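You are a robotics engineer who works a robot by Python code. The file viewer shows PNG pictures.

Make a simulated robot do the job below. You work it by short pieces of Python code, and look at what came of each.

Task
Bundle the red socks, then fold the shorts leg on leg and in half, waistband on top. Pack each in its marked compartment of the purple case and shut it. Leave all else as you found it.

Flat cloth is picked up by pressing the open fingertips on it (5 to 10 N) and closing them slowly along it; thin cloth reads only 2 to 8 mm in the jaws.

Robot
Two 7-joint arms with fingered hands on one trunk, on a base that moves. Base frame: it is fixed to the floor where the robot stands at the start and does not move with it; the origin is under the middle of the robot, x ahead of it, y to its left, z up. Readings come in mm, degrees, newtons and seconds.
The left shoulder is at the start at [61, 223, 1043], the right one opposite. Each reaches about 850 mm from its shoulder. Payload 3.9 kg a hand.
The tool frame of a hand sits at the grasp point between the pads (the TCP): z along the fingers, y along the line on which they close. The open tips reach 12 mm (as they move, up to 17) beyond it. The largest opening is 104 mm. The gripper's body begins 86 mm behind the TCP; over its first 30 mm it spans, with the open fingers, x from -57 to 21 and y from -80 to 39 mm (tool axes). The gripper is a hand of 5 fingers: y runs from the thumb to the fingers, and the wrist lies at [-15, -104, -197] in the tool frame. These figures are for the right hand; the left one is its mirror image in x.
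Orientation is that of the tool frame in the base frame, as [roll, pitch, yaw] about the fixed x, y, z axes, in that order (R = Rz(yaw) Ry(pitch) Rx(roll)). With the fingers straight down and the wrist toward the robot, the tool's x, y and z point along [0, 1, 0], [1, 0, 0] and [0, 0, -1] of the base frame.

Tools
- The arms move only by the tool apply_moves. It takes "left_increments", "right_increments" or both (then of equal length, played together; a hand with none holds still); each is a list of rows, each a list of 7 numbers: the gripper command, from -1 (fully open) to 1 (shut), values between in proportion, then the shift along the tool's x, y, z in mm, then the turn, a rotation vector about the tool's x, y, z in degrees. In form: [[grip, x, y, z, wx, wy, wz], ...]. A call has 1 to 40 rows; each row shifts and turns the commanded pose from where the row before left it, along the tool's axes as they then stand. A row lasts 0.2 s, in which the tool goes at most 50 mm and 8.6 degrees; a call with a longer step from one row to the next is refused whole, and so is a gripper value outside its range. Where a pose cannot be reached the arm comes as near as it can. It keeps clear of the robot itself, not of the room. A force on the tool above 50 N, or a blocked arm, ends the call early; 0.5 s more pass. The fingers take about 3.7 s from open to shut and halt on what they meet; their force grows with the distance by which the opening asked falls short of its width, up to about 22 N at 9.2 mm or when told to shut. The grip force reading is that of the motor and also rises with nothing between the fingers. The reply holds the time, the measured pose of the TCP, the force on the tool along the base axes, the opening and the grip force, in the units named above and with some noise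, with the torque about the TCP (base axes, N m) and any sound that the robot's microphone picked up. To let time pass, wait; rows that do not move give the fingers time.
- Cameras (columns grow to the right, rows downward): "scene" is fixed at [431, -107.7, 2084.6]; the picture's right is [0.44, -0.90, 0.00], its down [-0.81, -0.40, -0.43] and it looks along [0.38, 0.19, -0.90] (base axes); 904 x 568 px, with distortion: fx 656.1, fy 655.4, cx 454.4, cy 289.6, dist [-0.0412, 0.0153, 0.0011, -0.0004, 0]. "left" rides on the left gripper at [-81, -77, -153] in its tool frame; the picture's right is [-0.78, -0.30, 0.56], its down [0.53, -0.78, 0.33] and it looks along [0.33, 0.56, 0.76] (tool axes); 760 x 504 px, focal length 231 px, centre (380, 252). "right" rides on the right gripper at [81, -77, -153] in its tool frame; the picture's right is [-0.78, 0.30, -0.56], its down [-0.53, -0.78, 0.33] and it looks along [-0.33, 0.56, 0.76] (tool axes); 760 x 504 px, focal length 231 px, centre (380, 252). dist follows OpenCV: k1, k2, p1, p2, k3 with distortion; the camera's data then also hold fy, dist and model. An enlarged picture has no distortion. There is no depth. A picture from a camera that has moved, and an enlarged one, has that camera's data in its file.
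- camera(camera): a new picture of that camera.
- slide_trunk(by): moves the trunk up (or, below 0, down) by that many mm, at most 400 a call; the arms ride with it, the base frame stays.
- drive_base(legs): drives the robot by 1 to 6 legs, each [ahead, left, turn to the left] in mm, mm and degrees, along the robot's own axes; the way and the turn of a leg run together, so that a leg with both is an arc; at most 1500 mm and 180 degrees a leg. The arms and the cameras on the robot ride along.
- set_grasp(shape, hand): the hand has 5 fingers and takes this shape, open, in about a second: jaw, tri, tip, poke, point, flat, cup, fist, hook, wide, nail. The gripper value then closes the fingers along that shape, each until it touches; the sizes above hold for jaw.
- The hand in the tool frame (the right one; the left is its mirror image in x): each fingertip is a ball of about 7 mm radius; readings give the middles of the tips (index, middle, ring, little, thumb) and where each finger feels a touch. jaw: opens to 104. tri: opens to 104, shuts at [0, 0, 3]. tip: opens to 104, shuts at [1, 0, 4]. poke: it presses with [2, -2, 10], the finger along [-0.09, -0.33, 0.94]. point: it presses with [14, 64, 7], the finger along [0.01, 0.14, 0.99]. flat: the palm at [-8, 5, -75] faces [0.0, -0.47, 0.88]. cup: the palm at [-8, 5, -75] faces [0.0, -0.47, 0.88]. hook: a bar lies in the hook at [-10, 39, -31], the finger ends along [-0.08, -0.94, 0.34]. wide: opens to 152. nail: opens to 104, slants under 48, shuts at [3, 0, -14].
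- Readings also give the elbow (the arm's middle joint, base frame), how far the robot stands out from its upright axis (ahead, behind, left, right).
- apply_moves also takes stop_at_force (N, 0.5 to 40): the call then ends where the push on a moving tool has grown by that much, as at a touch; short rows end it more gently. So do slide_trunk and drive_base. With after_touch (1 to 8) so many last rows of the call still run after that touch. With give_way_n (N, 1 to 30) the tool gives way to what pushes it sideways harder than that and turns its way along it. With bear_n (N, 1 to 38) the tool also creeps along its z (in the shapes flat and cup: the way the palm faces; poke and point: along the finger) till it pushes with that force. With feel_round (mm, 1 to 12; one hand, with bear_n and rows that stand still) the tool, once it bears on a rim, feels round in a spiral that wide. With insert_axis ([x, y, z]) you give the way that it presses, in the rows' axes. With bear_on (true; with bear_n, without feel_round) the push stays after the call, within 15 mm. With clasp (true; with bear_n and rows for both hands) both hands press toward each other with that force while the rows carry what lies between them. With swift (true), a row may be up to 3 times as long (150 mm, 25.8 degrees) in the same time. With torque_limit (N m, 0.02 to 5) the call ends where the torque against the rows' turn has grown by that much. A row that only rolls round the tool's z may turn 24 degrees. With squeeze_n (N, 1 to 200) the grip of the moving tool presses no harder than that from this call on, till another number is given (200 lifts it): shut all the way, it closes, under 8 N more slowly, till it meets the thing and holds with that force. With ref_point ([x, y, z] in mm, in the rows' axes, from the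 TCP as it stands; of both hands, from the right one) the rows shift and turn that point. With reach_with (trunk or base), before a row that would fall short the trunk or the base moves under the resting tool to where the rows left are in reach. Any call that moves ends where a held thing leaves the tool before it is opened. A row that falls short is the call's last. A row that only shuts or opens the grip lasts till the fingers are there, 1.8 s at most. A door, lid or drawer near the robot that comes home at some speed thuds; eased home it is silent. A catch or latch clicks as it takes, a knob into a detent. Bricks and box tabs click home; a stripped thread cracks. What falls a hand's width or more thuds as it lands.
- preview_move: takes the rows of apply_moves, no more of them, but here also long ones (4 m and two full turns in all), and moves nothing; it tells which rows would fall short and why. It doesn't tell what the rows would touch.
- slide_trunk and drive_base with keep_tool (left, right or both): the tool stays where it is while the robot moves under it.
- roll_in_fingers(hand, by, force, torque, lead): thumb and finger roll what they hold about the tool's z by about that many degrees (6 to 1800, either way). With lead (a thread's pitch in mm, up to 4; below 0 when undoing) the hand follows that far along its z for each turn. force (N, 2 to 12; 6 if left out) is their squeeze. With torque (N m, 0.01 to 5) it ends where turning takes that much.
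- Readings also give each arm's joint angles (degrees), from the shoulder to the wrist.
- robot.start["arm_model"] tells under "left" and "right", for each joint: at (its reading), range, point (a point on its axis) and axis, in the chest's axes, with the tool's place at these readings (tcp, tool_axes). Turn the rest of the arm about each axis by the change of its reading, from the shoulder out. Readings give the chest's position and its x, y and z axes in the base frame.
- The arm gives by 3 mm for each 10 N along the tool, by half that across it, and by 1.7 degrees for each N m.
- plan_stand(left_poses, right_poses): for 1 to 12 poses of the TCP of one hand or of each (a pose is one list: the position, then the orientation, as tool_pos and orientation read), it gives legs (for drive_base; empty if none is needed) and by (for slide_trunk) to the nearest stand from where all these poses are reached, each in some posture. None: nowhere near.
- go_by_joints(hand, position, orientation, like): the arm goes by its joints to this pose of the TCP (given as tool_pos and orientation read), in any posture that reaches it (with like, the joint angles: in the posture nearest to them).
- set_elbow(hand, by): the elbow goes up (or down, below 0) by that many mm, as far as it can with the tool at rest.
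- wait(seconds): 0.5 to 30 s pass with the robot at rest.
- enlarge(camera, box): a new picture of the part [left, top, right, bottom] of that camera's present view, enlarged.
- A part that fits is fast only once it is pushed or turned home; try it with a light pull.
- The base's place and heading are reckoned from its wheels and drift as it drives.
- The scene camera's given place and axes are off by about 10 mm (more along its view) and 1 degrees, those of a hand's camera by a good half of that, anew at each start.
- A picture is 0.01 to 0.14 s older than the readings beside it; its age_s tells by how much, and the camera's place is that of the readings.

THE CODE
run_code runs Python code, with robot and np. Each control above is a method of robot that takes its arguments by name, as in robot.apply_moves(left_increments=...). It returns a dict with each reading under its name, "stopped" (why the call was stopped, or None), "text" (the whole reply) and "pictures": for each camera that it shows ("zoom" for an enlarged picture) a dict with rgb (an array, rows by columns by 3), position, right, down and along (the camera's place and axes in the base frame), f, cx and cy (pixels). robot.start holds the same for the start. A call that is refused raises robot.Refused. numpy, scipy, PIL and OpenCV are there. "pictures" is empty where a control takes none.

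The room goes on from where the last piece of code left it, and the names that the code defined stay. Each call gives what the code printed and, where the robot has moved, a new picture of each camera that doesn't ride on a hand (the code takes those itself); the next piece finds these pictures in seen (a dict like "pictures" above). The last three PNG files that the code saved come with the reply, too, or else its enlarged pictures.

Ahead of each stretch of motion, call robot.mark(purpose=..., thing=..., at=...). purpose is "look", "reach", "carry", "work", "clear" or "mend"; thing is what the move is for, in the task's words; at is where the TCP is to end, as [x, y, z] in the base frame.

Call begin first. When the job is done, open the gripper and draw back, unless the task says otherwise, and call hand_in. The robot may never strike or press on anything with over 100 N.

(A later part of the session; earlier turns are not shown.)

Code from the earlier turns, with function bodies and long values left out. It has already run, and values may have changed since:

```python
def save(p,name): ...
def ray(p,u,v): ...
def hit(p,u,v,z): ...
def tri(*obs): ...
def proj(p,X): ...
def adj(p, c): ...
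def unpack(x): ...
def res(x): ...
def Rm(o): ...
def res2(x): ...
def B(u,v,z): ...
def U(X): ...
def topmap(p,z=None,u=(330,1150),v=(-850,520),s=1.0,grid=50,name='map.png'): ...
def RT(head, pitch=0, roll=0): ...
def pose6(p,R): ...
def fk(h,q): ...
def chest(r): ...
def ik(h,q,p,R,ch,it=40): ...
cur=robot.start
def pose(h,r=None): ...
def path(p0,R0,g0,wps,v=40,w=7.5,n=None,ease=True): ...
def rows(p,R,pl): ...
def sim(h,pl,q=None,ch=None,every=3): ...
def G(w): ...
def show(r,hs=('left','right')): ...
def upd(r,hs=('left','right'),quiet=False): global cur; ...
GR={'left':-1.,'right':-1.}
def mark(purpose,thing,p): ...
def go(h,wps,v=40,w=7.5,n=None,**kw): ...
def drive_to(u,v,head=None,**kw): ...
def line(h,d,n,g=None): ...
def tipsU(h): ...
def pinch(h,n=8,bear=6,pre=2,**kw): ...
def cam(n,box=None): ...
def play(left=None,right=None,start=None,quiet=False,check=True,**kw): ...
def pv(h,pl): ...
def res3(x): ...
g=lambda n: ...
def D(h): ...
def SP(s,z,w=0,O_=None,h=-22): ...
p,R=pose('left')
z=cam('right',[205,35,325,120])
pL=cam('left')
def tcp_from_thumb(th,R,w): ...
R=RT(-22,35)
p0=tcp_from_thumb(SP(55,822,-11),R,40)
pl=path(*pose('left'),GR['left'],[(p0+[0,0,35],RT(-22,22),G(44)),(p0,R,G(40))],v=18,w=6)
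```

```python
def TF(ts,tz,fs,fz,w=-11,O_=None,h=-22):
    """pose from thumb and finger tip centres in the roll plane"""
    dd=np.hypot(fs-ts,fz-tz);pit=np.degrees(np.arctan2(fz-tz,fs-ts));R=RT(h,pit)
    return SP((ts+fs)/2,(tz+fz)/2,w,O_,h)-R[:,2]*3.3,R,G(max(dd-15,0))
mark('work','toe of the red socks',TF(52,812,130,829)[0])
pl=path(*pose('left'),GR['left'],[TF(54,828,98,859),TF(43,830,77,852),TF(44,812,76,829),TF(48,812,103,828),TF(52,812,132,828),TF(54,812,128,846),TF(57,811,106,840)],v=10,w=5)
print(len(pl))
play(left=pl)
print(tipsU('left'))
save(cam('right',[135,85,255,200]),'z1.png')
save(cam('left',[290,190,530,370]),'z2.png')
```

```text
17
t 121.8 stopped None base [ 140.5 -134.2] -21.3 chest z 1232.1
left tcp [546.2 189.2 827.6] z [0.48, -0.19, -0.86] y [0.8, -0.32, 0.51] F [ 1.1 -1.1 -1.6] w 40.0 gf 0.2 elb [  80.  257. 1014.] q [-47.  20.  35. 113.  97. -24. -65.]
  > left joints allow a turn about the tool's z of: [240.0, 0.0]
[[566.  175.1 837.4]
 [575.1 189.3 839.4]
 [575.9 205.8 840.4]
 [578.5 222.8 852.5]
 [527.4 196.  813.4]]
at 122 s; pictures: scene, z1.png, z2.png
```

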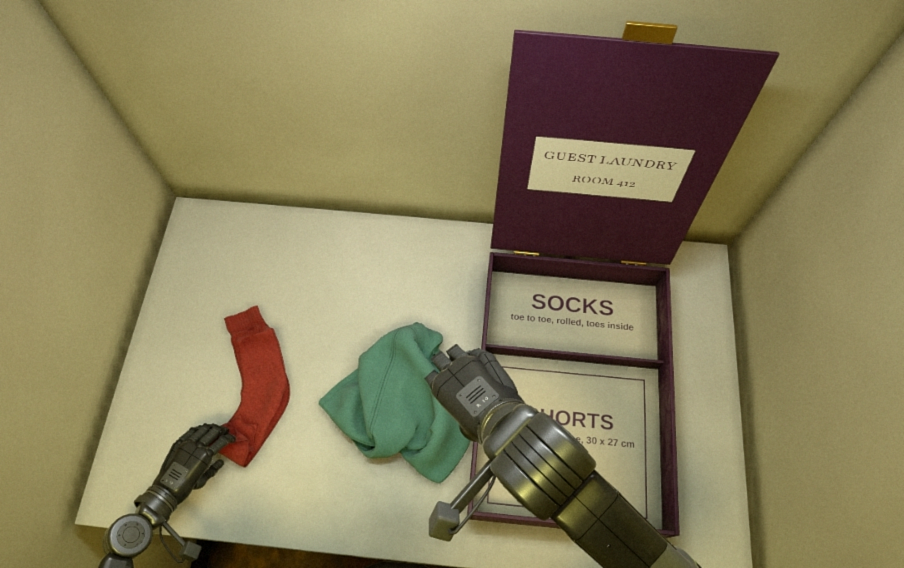

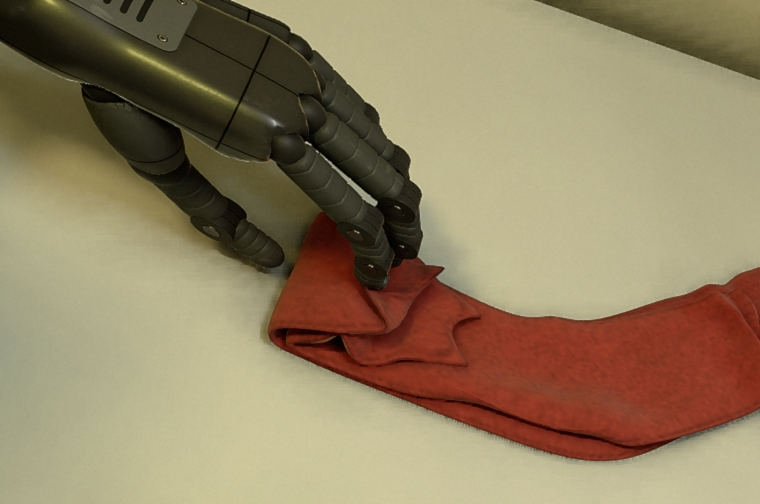

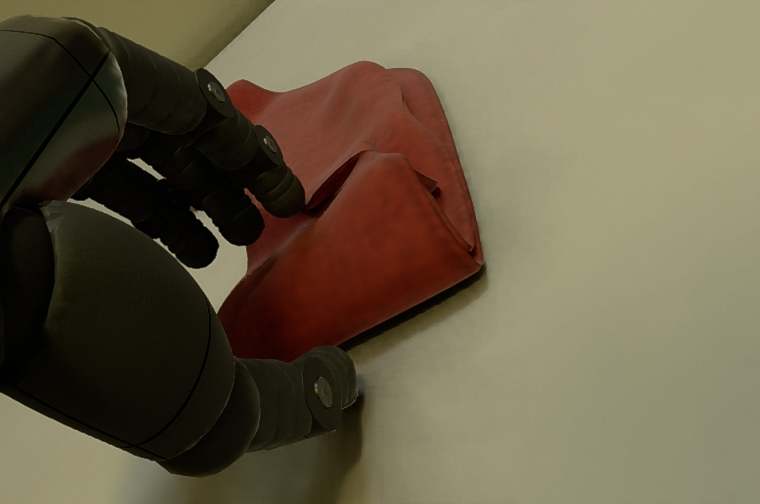

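```python
print(cur['left_fingertips'])
def scoop(ts0,ts1,w0,pit,tz=808.3,w=-11,O_=None,h=-22,n=8,w1=0):
    R=RT(h,pit);pl=[]
    for i in range(n+1):
        f=i/n;ww=w0+(w1-w0)*f
        pl.append((tcp_from_thumb(SP(ts0+(ts1-ts0)*f,tz,w,O_,h),R,max(ww,4)),R,G(ww)))
    return pl
mark('reach','sock roll',SP(104,816,-11))
sc=scoop(67,98,40,33)
pl=path(*pose('left'),GR['left'],[sc[0]],v=6)+sc[1:]+[sc[-1]]
play(left=pl,stop_at_force=12)
print(tipsU('left'))
save(cam('right',[135,85,255,200]),'z1.png')
save(cam('left',[290,190,530,370]),'z2.png')
```

```text
[[-5.7, 25.3, 3.7], [10.9, 29.0, 3.7], [26.5, 24.9, 0.1], [43.3, 27.7, -12.2], [-0.7, -24.5, 1.9]]
t 125.2 stopped None base [ 140.5 -134.2] -21.3 chest z 1231.8
left tcp [566.6 181.5 816.6] z [0.5, -0.21, -0.84] y [0.78, -0.31, 0.54] F [ 0.5 -0.9 -0.2] w 9.6 gf 22.0 elb [ 98. 251. 997.] q [-42.  20.  33. 109.  99. -24. -68.]
  > left joints allow a turn about the tool's z of: [240.0, -10.0]
[[577.3 169.5 820.5]
 [580.5 187.1 819.9]
 [582.2 203.6 820.8]
 [584.4 220.  831.5]
 [563.5 181.4 815.1]]
at 126 s; pictures: scene, z1.png, z2.png
```

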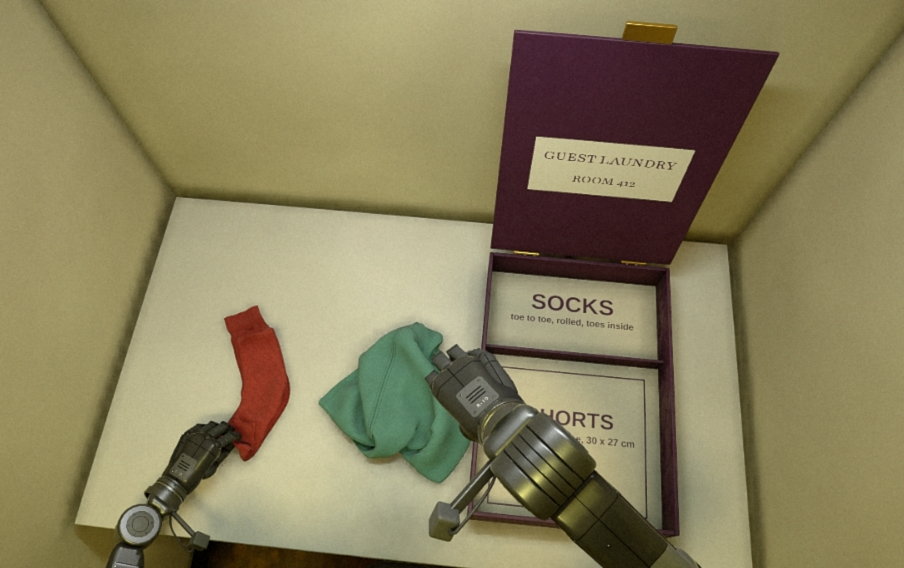

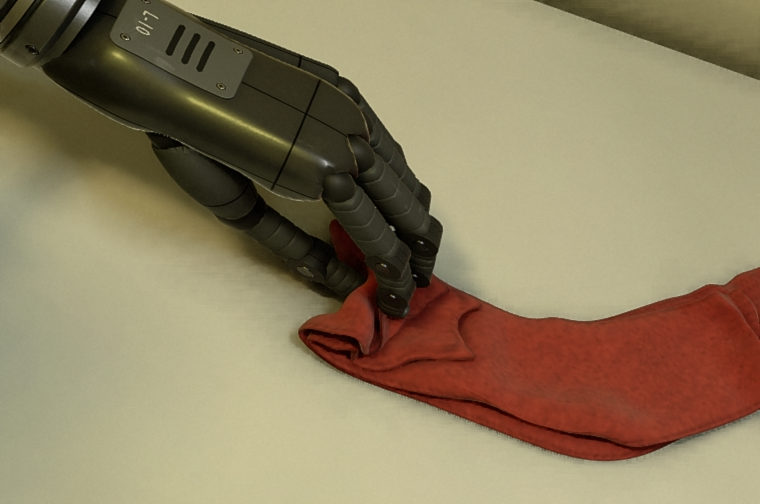

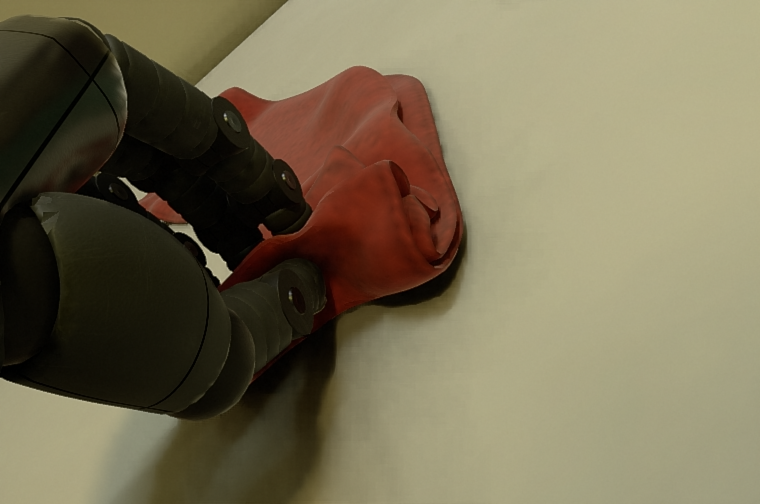

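```python
mark('work','roll the red socks',SP(215,846,-11))
pl=path(*pose('left'),1,[(SP(110,845,-11),RT(-22,15),1),(SP(148,872,-11),RT(-22,-20),1),(SP(192,868,-11),RT(-22,-48),1),(SP(215,847,-11),RT(-22,-66),1)],v=13,w=6)
pv('left',pl)
play(left=pl)
print(tipsU('left'))
save(cam('right',[150,100,280,200]),'z1.png')
save(cam('left',[290,190,530,370]),'z2.png')
```

```text
every row is in reach
t 130.6 stopped None base [ 140.5 -134.2] -21.3 chest z 1231.8
left tcp [671.2 138.7 846.3] z [-0.85, 0.34, -0.41] y [0.38, -0.15, -0.91] F [0.6 1.4 0.9] w 6.1 gf 22.4 elb [ 508.  152. 1076.] q [  52.   36.  -37.   39.   45. -111.  -10.]
  > left joints allow a turn about the tool's z of: [20.0, -80.0]
[[670.2 132.6 833.7]
 [676.8 148.9 836.6]
 [682.9 163.1 841.8]
 [699.8 174.  844.8]
 [668.6 138.7 849.8]]
at 131 s; pictures: scene, z1.png, z2.png
```

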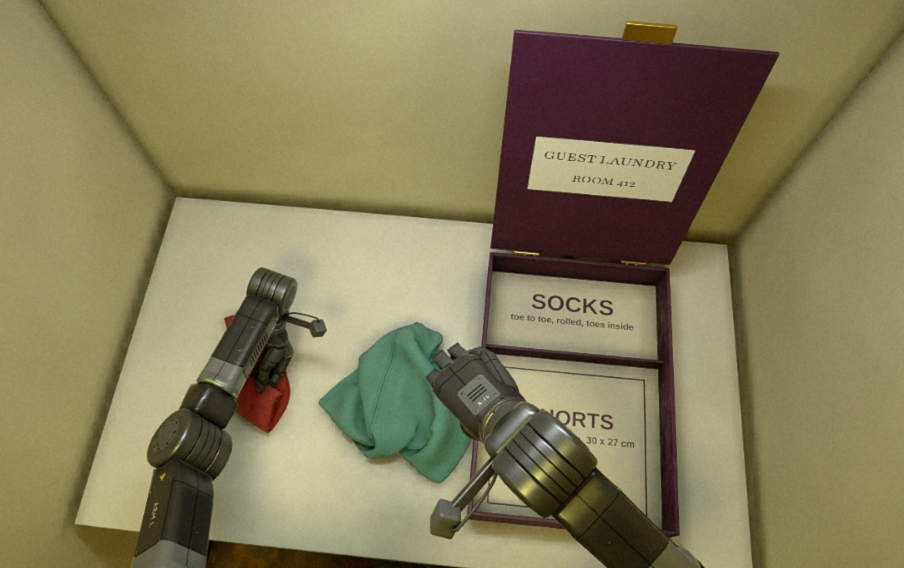

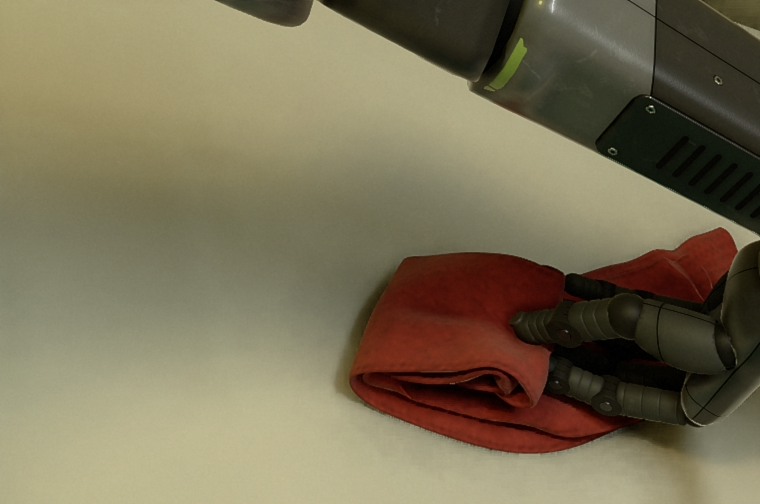

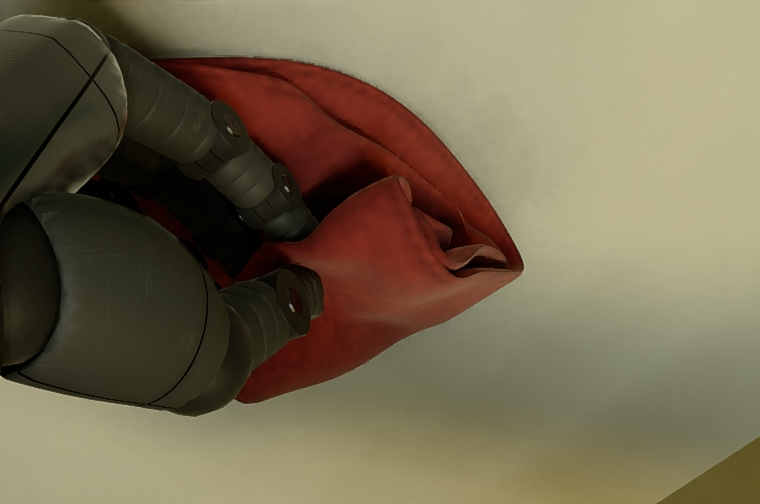

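```python
p,R=pose('left')
pl=[(p-R[:,1]*8*(i+1)/4+D(-22)*2*(i+1)-[0,0,1.*(i+1)],R,1+(G(24)-1)*(i+1)/4) for i in range(4)]
pl+=path(pl[-1][0],R,G(24),[(SP(255,860,-11),RT(-22,-52),G(28)),(SP(252,905,-11),RT(-18,-30),G(42)),(SP(185,910,-11),RT(-15,5),G(56))],v=16,w=7)
mark('clear','sock roll',pl[-1][0])
play(left=pl)
save(cam('right',[170,110,310,210]),'z1.png')
pL=cam('left');save(pL,'z2.png')
topmap(pL,z=815,u=(560,900),v=(50,300),s=2.6,grid=25,name='z3.png');
```

```text
t 135.2 stopped None base [ 140.5 -134.2] -21.3 chest z 1232.2
left tcp [641.5 150.9 910.8] z [0.08, -0.02, -1.0] y [0.96, -0.26, 0.08] F [-0.2  0.1 -0.5] w 54.7 gf 0.0 elb [ 265.  336. 1049.] q [-25.  52.  25. 120.  45. -62.  18.]
  > left joints allow a turn about the tool's z of: [200.0, -250.0]
at 135 s; pictures: scene, z1.png, z2.png, z3.png
```

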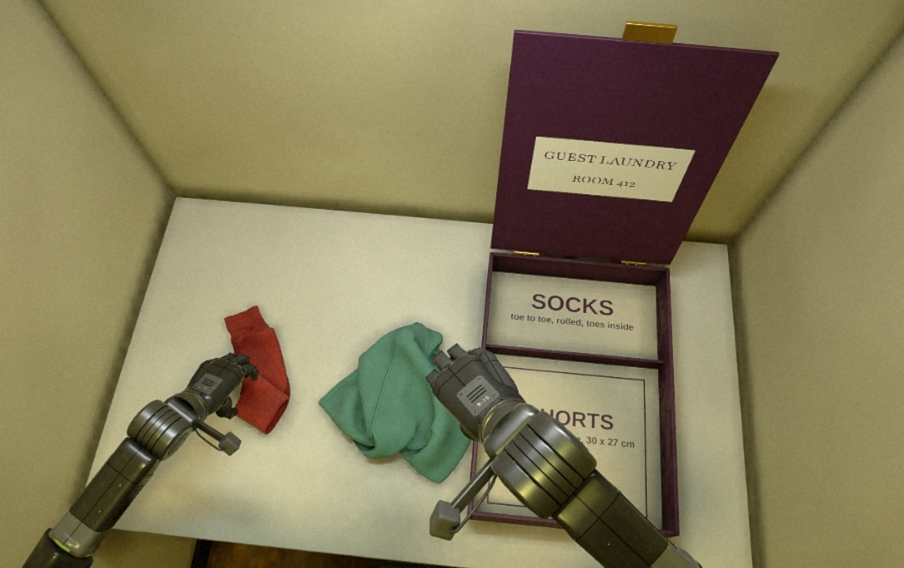

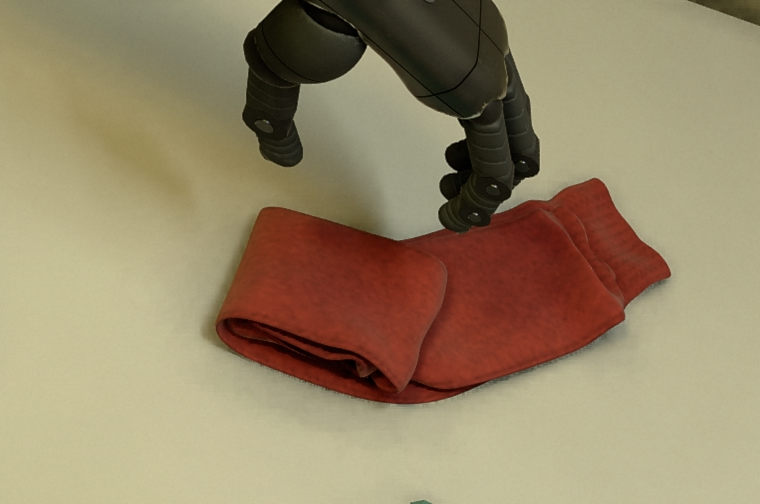

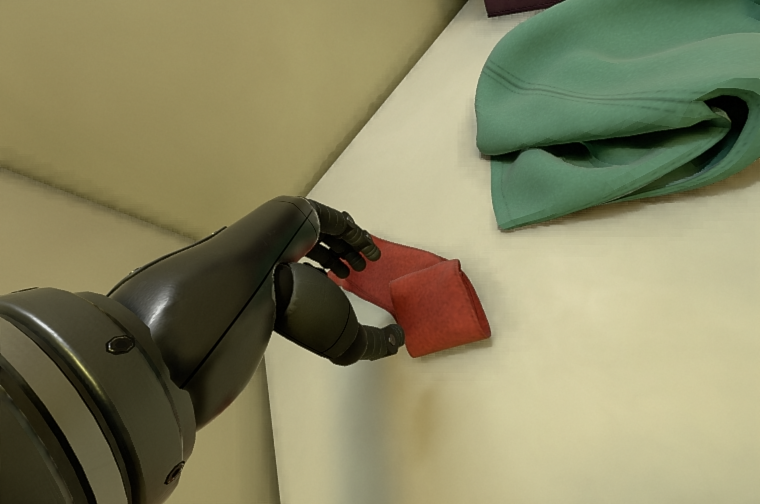

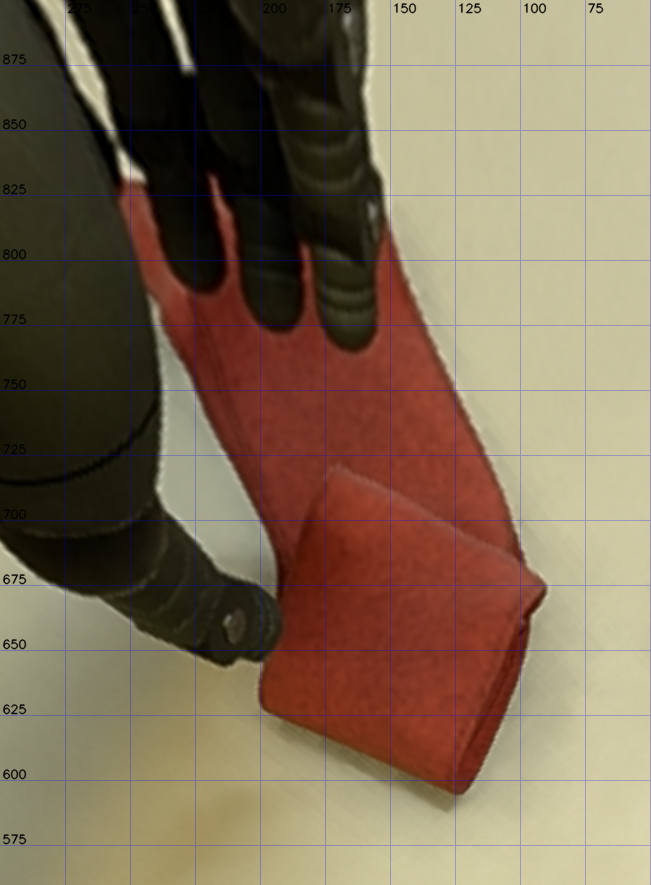

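```python
pR=cam('right');save(pR,'z1.png')
for vv in range(150,505,50): print(vv,U(hit(pR,0,vv,790)))
print(cur['stands out'],U(cur['chest position']))
```

```text
150 [312.2 150.7 790. ]
200 [306.5  58.6 790. ]
250 [301.3 -26.9 790. ]
300 [ 296.5 -106.3  790. ]
350 [ 291.9 -180.5  790. ]
400 [ 287.7 -249.7  790. ]
450 [ 283.8 -314.6  790. ]
500 [ 280.  -375.5  790. ]
[500.0, 340.0, 560.0, 380.0] [ 114.9 -125.6 1232.2]
at 135 s; pictures: z1.png
```

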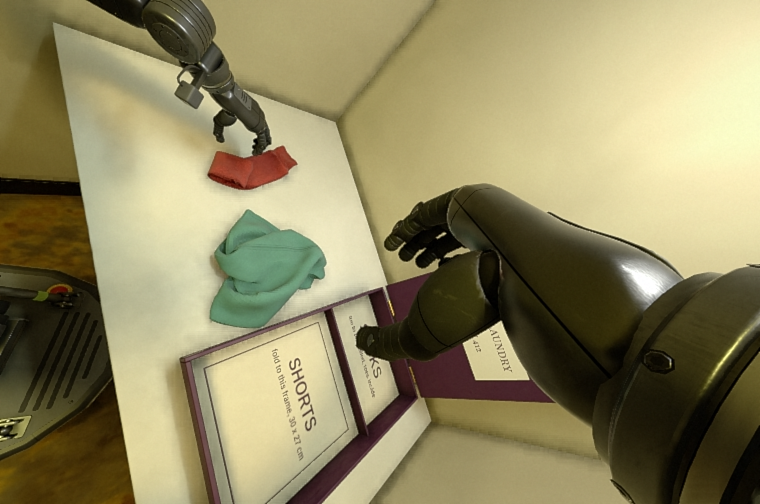

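```python
mark('reach','sock roll',SP(178,818,-13))
drive_to(240,-108,keep_tool='left')
R=RT(-22,33)
p0=tcp_from_thumb(SP(137,822,-14),R,50)
pl=path(*pose('left'),GR['left'],[(p0+[0,0,30],RT(-20,24),G(52)),(p0,R,G(50))],v=18,w=6)
play(left=pl)
play(left=line('left',[0,0,-18],6),stop_at_force=2.5)
print(tipsU('left'),cur['left_fingertips'])
save(cam('right',[130,100,270,200]),'z1.png')
pL=cam('left',[290,190,530,370]);save(pL,'z2.png')
```

```text
t 138.3 stopped None base [ 232.6 -109.2] -21.1 chest z 1232.2
left tcp [640.6 151.4 910.3] z [0.08, -0.02, -1.0] y [0.96, -0.26, 0.08] F [-0.3 -0.1 -0.3] w 54.7 gf 0.1 elb [ 274.  349. 1037.] q [-40.  40.  32. 139.  38. -65.  21.]
right tcp [ 656.9 -234.2 1309.1] z [0.15, -0.06, -0.99] y [0.7, 0.71, 0.06] F [-0.1  0.4  0. ] w 65.9 gf 0.1 elb [ 423. -510. 1322.] q [ 105.   17.  -59.   89.  -90.   86. -173.]
t 140.2 stopped None base [ 232.7 -109.2] -21.1 chest z 1232.2
left tcp [620.2 156.1 843. ] z [0.5, -0.2, -0.84] y [0.78, -0.31, 0.54] F [ 0.4 -1.1 -2. ] w 50.9 gf 0.1 elb [ 181.  335. 1070.] q [-58.  30.  22. 123.  40.  -1.  -4.]
  > left joints allow a turn about the tool's z of: [20.0, -30.0]
t 142.1 stopped stopped in row 6 (left hand): the force on the tool changed by as much as was asked; the commanded pose now lies on the row's line, as far along as the tool got base [ 232.7 -109.2] -21.1 chest z 1232.2
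left tcp [620.3 156.3 829. ] z [0.5, -0.2, -0.84] y [0.78, -0.31, 0.54] F [ 1.2 -0.9 -1.6] w 50.6 gf 0.0 elb [ 185.  334. 1065.] q [-57.  31.  20. 120.  40.   1.  -4.]
  > left_touch: [-, -, -, -, [-3.4, -37.8, 12.0]]
  > left joints allow a turn about the tool's z of: [30.0, -30.0]
  > stopped in row 6 (left hand): the force on the tool changed by as much as was asked; the commanded pose now lies on the row's line, as far along as the tool got
[[647.1 139.9 843.2]
 [652.1 155.6 843.3]
 [656.4 169.9 846.8]
 [656.9 186.4 858.2]
 [596.1 164.8 808.3]] [[-5.3, 33.7, 4.8], [11.1, 32.8, 4.0], [26.0, 33.6, 0.3], [41.5, 35.0, -12.4], [-1.1, -32.8, 3.6]]
at 142 s; pictures: scene, z1.png, z2.png
```

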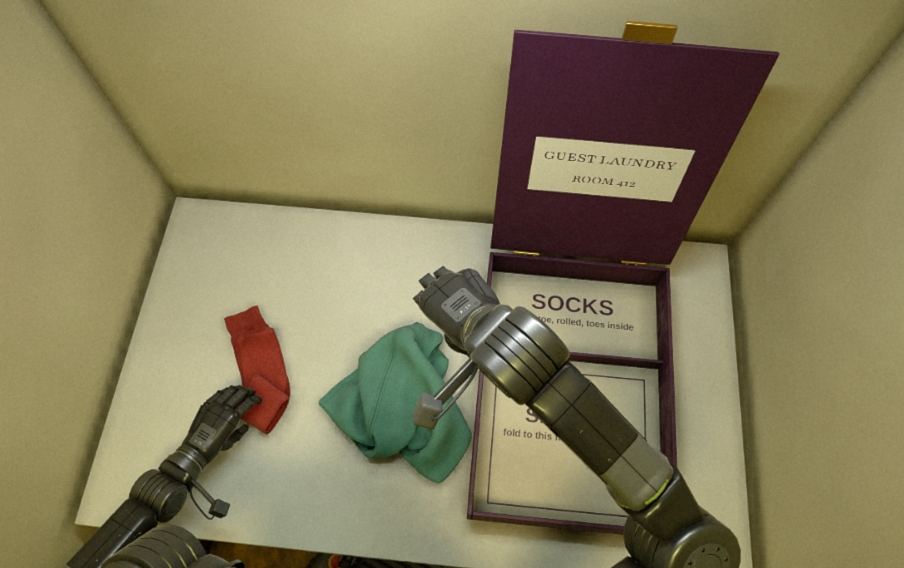

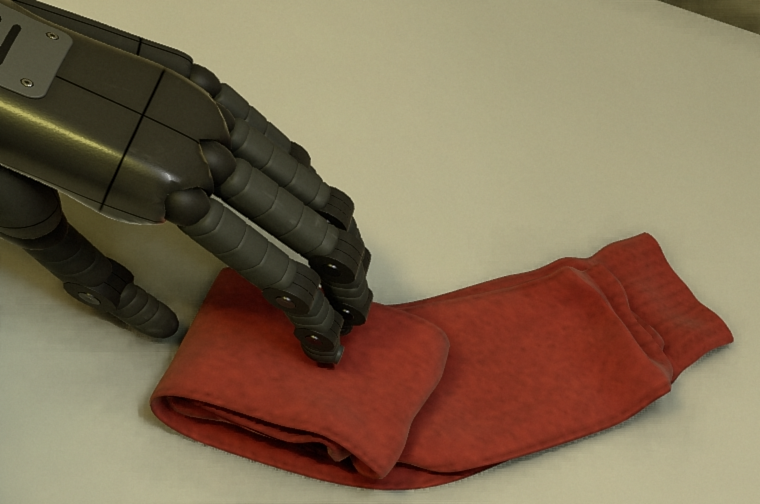

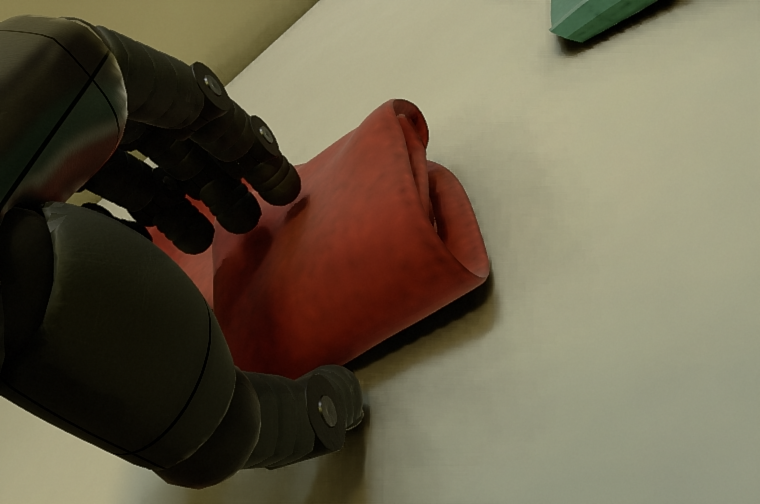

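```python
sc=scoop(137,177,50,33,w=-14,n=10)
sc=[(p-np.array([0,0,2.5*i/10]),R,g) for i,(p,R,g) in enumerate(sc)]
play(left=sc[1:]+[sc[-1]],stop_at_force=12)
print(tipsU('left'))
save(cam('left',[290,190,530,370]),'z3.png')
pl=path(*pose('left'),1,[(SP(190,850,-14),RT(-20,15),1),(B(686,141,884),RT(-5,-20),1),(B(742,160,880),RT(15,-46),1),(B(768,174,853),RT(27,-60),1)],v=13,w=6)
pv('left',pl)
if cur['left_gripper_width']>3:
    mark('work','roll the red socks',pl[-1][0]);play(left=pl)
    save(cam('right',[150,100,300,200]),'z1.png')
    save(cam('left',[290,190,530,370]),'z2.png')
```

```text
t 144.8 stopped None base [ 232.7 -109.2] -21.1 chest z 1232.2
left tcp [639.8 148.  814.8] z [0.51, -0.2, -0.84] y [0.78, -0.31, 0.55] F [ 0.  -0.4  0.8] w 11.2 gf 22.1 elb [ 202.  327. 1043.] q [-51.  31.  17. 117.  39.   0.  -5.]
  > left joints allow a turn about the tool's z of: [200.0, -30.0]
[[651.  136.3 819.7]
 [656.1 153.4 820.3]
 [657.4 169.4 818.9]
 [658.  186.7 831. ]
 [636.3 146.8 813.5]]
every row is in reach
t 149.3 stopped None base [ 232.7 -109.2] -21.1 chest z 1232.4
left tcp [770.3 172.7 851.9] z [-0.77, -0.39, -0.5] y [0.45, 0.22, -0.87] F [-1.  -0.6  1.3] w 7.0 gf 21.7 elb [ 565.  253. 1069.] q [  40.   47.  -22.   50.   63. -107.   34.]
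  > left joints allow a turn about the tool's z of: [60.0, -50.0]
at 149 s; pictures: scene, z3.png, z1.png, z2.png
```

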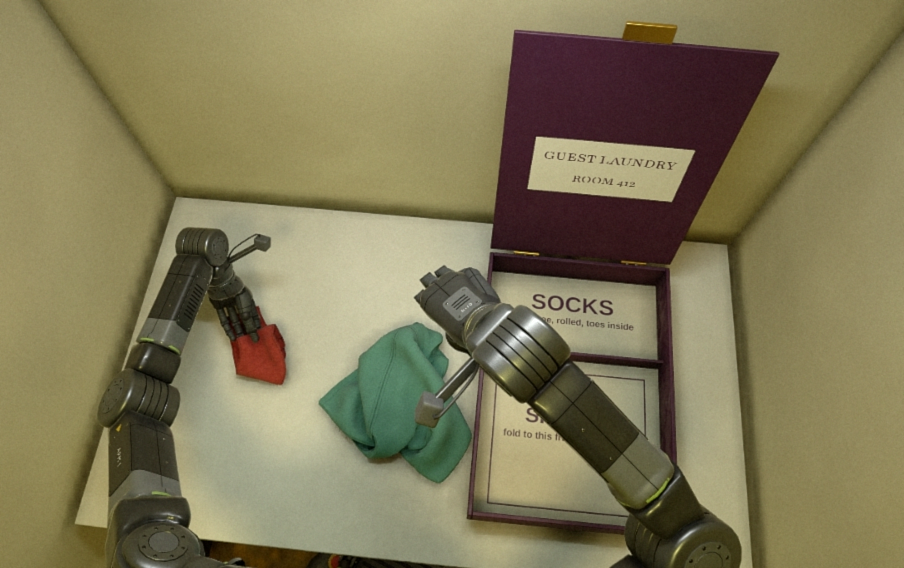

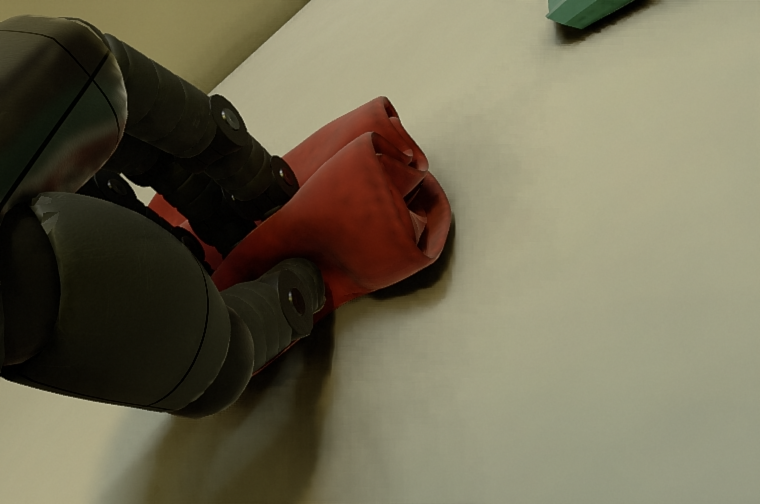

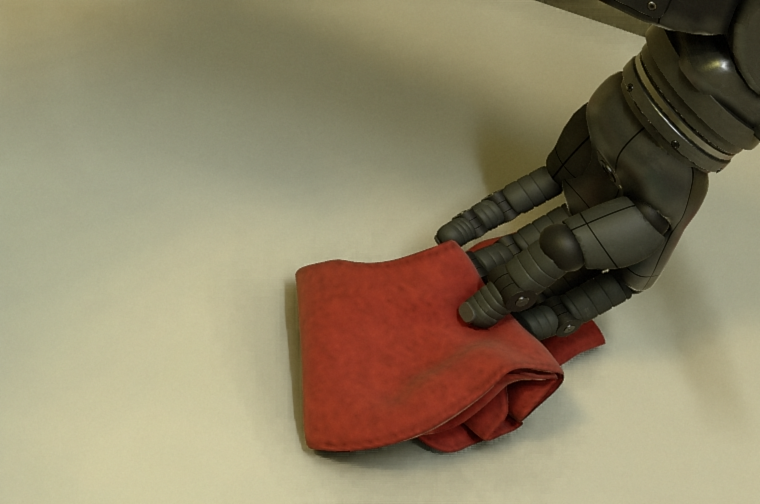

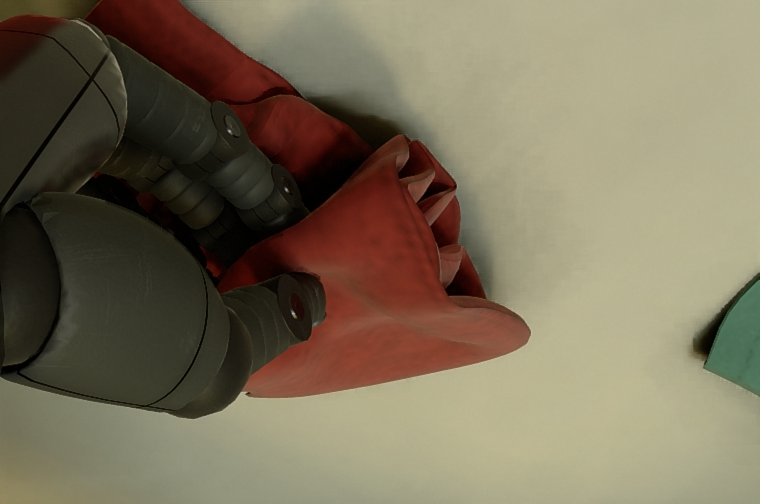

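```python
p,R=pose('left');O2=B(680,140,0)
def LP(t,z,w=0): return SP(t,z,w,O2,28)
print(U(p),(p-O2)@D(28),(p-O2)@D(118))
pl=[(p-R[:,1]*8*(i+1)/4+D(27)*2*(i+1)-[0,0,1.*(i+1)],R,1+(G(26)-1)*(i+1)/4) for i in range(4)]
pl+=path(pl[-1][0],R,G(26),[(LP(135,868,-12),RT(27,-48),G(30)),(LP(130,920,-12),RT(25,-25),G(46)),(LP(60,925,-10),RT(22,8),G(60))],v=16,w=7)
mark('clear','sock roll',pl[-1][0])
play(left=pl)
save(cam('right',[160,110,290,200]),'z1.png')
pL=cam('left');save(cam('left',[300,200,560,400]),'z2.png')
topmap(pL,z=820,u=(620,920),v=(50,320),s=2.6,grid=25,name='z3.png');
```

```text
[770.3 172.7 851.9] 95.08566572547345 -13.547282749888131
t 153.2 stopped None base [ 232.6 -109.3] -21.1 chest z 1231.8
left tcp [736.4 159.2 925. ] z [0.13, 0.05, -0.99] y [0.92, 0.37, 0.14] F [ 0.1 -0.2 -0.4] w 58.2 gf 0.1 elb [ 450.  380. 1130.] q [ -7.  73. -11. 130.  20. -84.  88.]
  > left joints allow a turn about the tool's z of: [360.0, -40.0]
at 153 s; pictures: scene, z1.png, z2.png, z3.png
```

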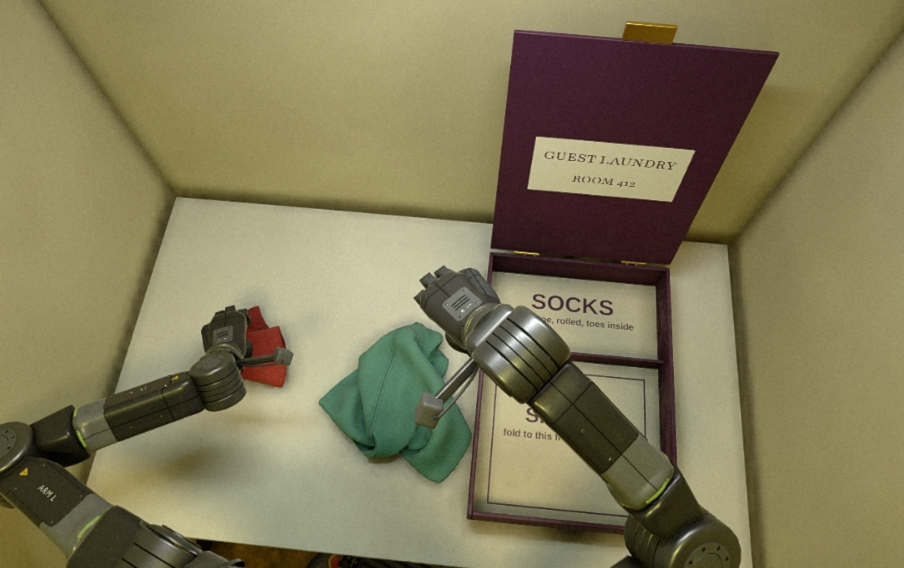

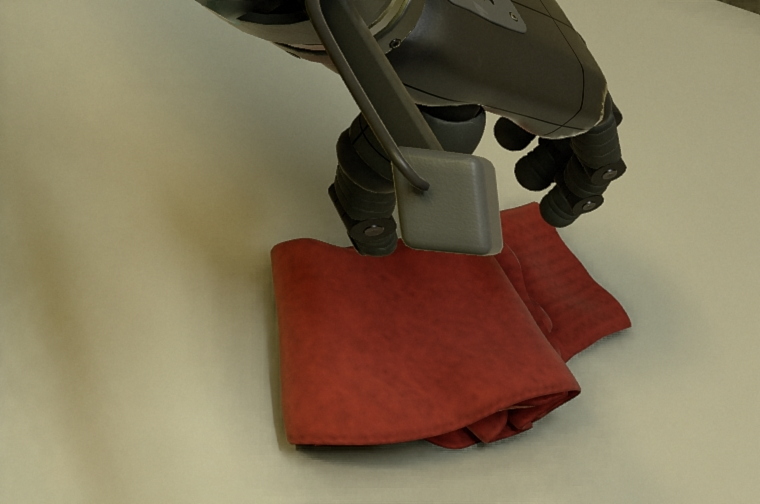

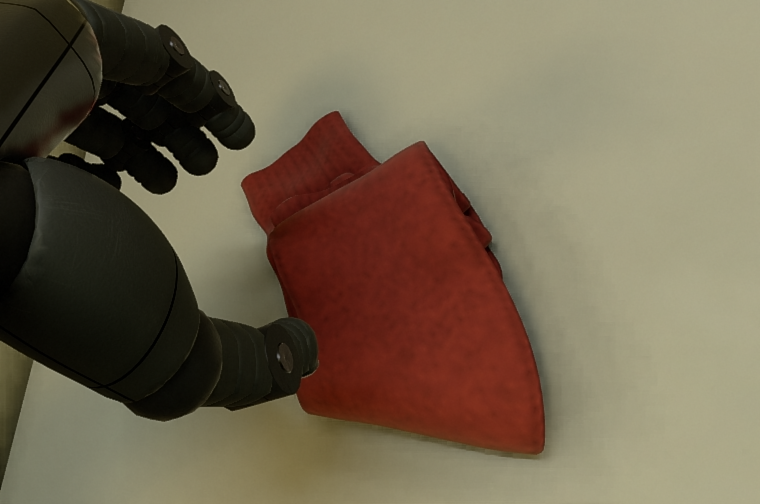

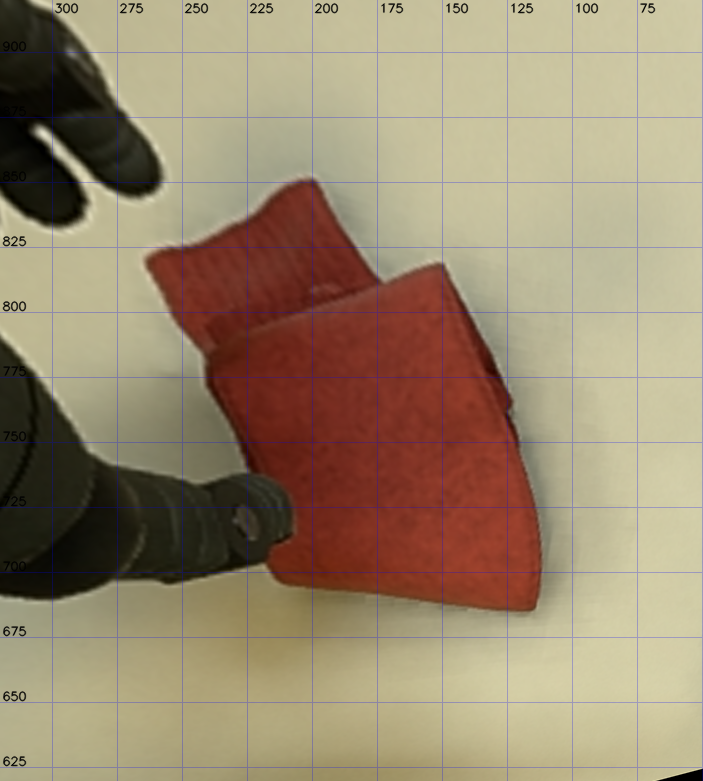

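```python
O3=B(690,160,0);H3=6
mark('reach','sock roll',SP(38,818,0,O3,H3))
drive_to(270,-124,keep_tool='left')
R=RT(H3,30)
p0=tcp_from_thumb(SP(-16,822,0,O3,H3),R,66)
pl=path(*pose('left'),GR['left'],[(p0+[0,0,35],RT(10,24),G(66)),(p0,R,G(66))],v=18,w=6)
sim('left',pl)
play(left=pl)
play(left=line('left',[0,0,-18],6),stop_at_force=2.5)
print(tipsU('left'),cur['left_fingertips'])
save(cam('right',[130,100,270,200]),'z1.png')
pL=cam('left',[290,190,530,370]);save(pL,'z2.png')
```

```text
t 155.0 stopped None base [ 273.1 -126.5] -21.0 chest z 1232.5
left tcp [736.9 159.7 924.8] z [0.13, 0.05, -0.99] y [0.92, 0.37, 0.14] F [-0.1  0.  -0.5] w 58.2 gf 0.0 elb [ 471.  383. 1175.] q [-34.  80.   9. 136.  19. -80.  96.]
right tcp [ 694.7 -249.  1309.2] z [0.15, -0.06, -0.99] y [0.7, 0.71, 0.06] F [0.1 0.2 0. ] w 65.9 gf 0.1 elb [ 461. -526. 1322.] q [ 105.   17.  -59.   89.  -90.   86. -173.]
0 tcp [733. 160. 922.] elb [ 464.  387. 1168.] wr [ 601.  126. 1099.] [-36.  78.   9. 136.  15. -80.  96.] 0.0
3 tcp [710. 162. 891.] elb [ 406.  392. 1138.] wr [ 543.  141. 1038.] [-49.  68.   6. 137. -15. -70.  98.] 0.1
6 tcp [708. 162. 851.] elb [ 372.  383. 1106.] wr [520. 155. 973.] [-47.  60.  -4. 129. -39. -60. 104.] 0.0
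7 tcp [708. 162. 845.] elb [ 368.  381. 1102.] wr [518. 157. 964.] [-46.  59.  -5. 127. -42. -59. 105.] 0.0
t 157.6 stopped None base [ 273.1 -126.5] -21.0 chest z 1232.0
left tcp [708.4 162.  845.5] z [0.49, 0.05, -0.87] y [0.86, 0.09, 0.5] F [ 0.8 -0.3 -1.8] w 64.3 gf 0.1 elb [ 365.  379. 1102.] q [-47.  59.  -4. 127. -41. -58. 104.]
  > left joints allow a turn about the tool's z of: [50.0, -140.0]
t 159.5 stopped stopped in row 6 (left hand): the force on the tool changed by as much as was asked; the commanded pose now lies on the row's line, as far along as the tool got base [ 273.1 -126.4] -21.0 chest z 1232.0
left tcp [709.2 162.  831.6] z [0.49, 0.05, -0.87] y [0.86, 0.09, 0.5] F [ 1.3 -0.1 -1.6] w 64.3 gf 0.0 elb [ 360.  373. 1091.] q [-45.  57.  -6. 125. -43. -56. 104.]
  > left_touch: [-, -, -, -, [-4.6, -45.1, 11.2]]
  > left joints allow a turn about the tool's z of: [60.0, -150.0]
  > stopped in row 6 (left hand): the force on the tool changed by as much as was asked; the commanded pose now lies on the row's line, as far along as the tool got
[[745.6 159.9 848.2]
 [744.2 176.8 847.6]
 [740.7 193.2 850.3]
 [735.6 208.8 863.2]
 [675.5 157.5 809.1]] [[-6.0, 39.5, 3.4], [10.9, 39.5, 4.1], [27.6, 39.4, 0.8], [43.6, 42.9, -12.1], [-0.8, -40.7, 2.7]]
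at 160 s; pictures: scene, z1.png, z2.png
```

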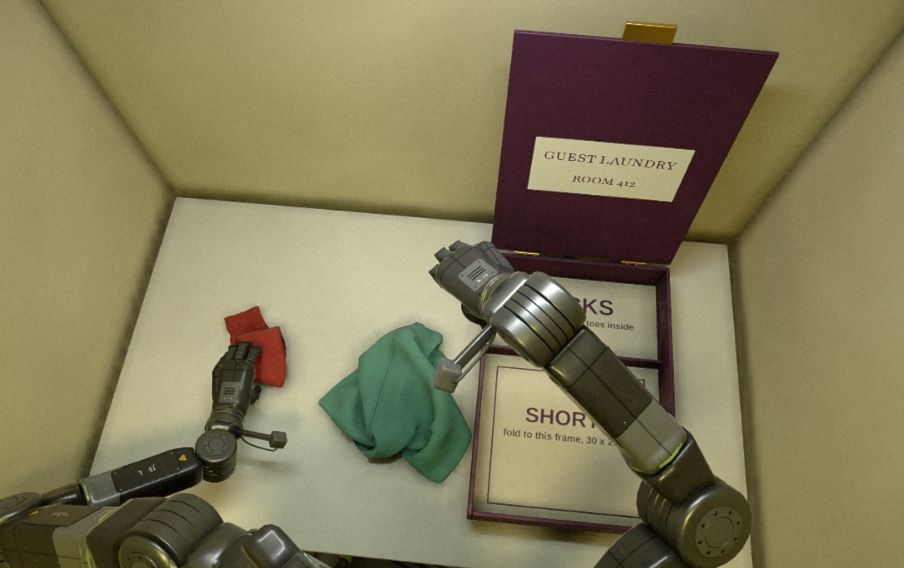

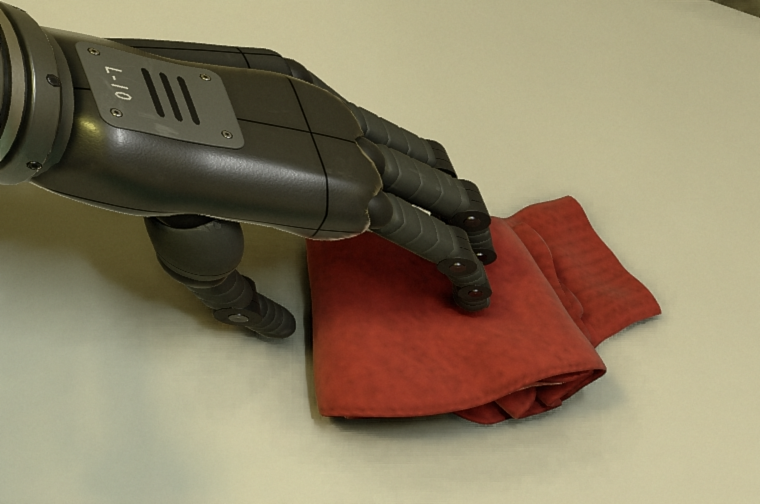

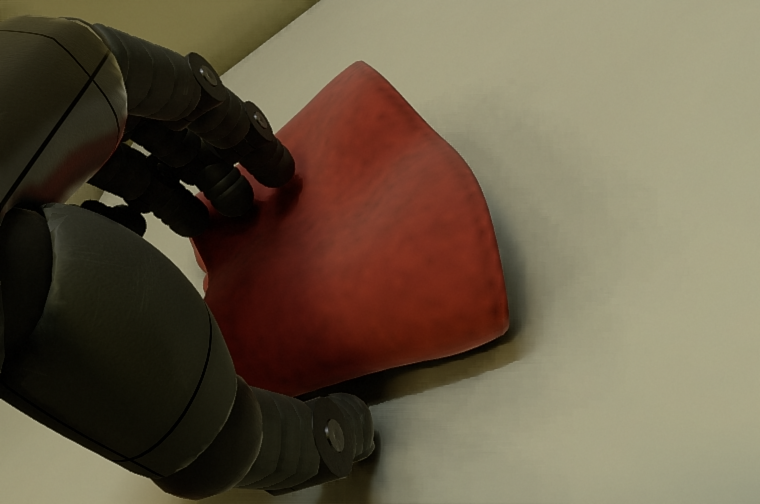

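```python
sc=scoop(-15,46,64,30,w=-1,O_=O3,h=H3,n=12,tz=808.6)
sc=[(p-np.array([0,0,2.3*i/12]),R,g) for i,(p,R,g) in enumerate(sc)]
play(left=sc[1:]+[sc[-1]],stop_at_force=12)
print(tipsU('left'))
save(cam('left',[290,190,530,370]),'z3.png')
save(cam('right',[130,100,270,200]),'z1.png')
pl=path(*pose('left'),1,[(LP(78,848,-7),RT(12,12),1),(LP(110,876,-5),RT(22,-18),1),(LP(145,874,-3),RT(28,-42),1),(LP(165,856,-2),RT(30,-56),1)],v=12,w=6)
pv('left',pl)
```

```text
t 164.5 stopped None base [ 273.1 -126.5] -21.0 chest z 1232.0
left tcp [741.7 164.2 816.8] z [0.5, 0.06, -0.86] y [0.86, 0.09, 0.51] F [-0.8 -1.   4.2] w 10.2 gf 22.3 elb [ 373.  362. 1069.] q [-37.  55.  -8. 118. -42. -53. 103.]
  > left joints allow a turn about the tool's z of: [70.0, -310.0]
[[755.2 160.5 820.4]
 [752.1 177.1 820.4]
 [745.2 193.2 821.1]
 [738.9 206.6 833. ]
 [737.7 161.3 814.2]]
every row is in reach
at 165 s; pictures: scene, z3.png, z1.png
```

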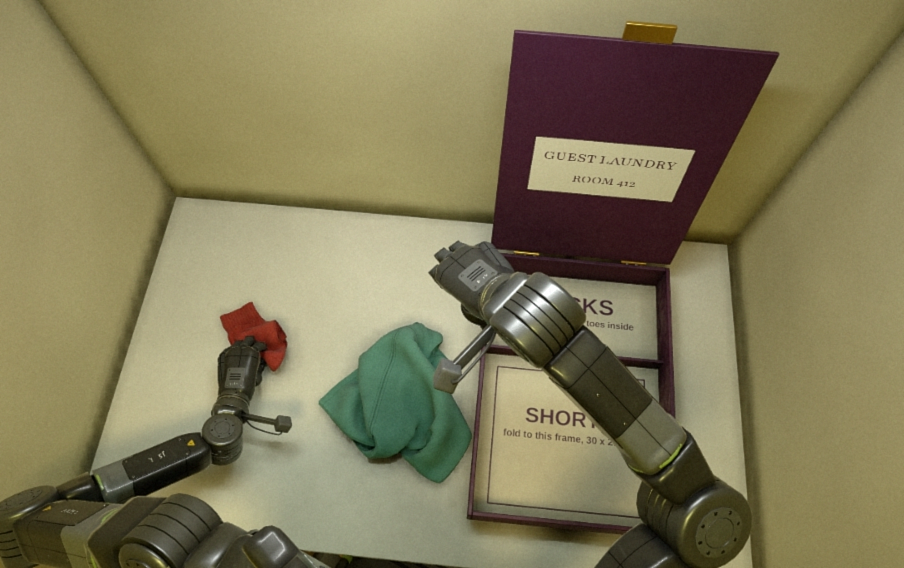

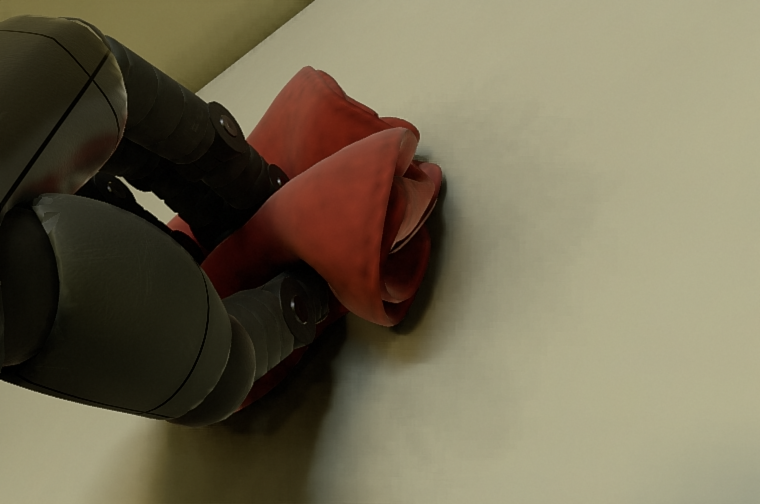

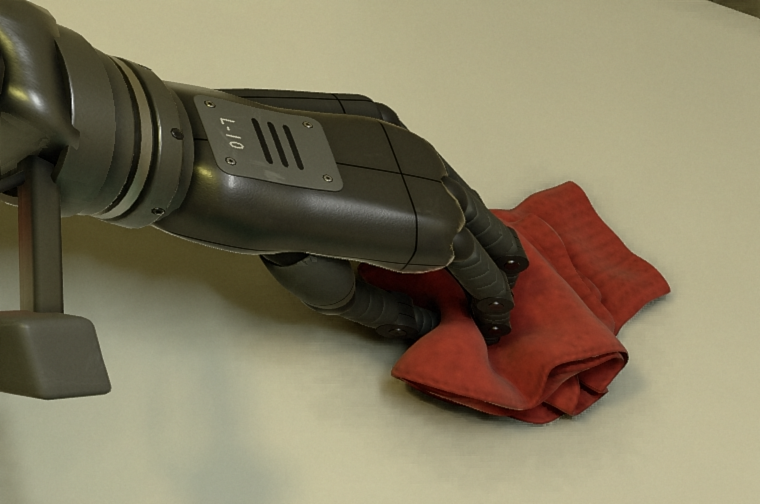

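```python
pl=path(*pose('left'),1,[(LP(80,848,-7),RT(12,12),1),(LP(115,877,-3),RT(22,-18),1),(LP(152,875,1),RT(28,-42),1),(LP(176,855,2),RT(30,-56),1)],v=12,w=6)
pv('left',pl)
mark('work','roll the red socks',pl[-1][0]);play(left=pl)
save(cam('right',[170,100,290,190]),'z1.png')
save(cam('left',[290,190,530,370]),'z2.png')
save(cam('scene',[190,270,330,370]),'z3.png')
```

```text
every row is in reach
t 169.6 stopped None base [ 273.1 -126.5] -21.0 chest z 1231.2
left tcp [834.9 224.9 851.4] z [-0.72, -0.41, -0.56] y [0.48, 0.28, -0.83] F [-1.3 -0.2  1.6] w 5.1 gf 22.2 elb [ 622.  239. 1099.] q [  49.   49.  -28.   34.   61. -100.   23.]
  > left joints allow a turn about the tool's z of: [30.0, -30.0]
at 170 s; pictures: scene, z1.png, z2.png, z3.png
```

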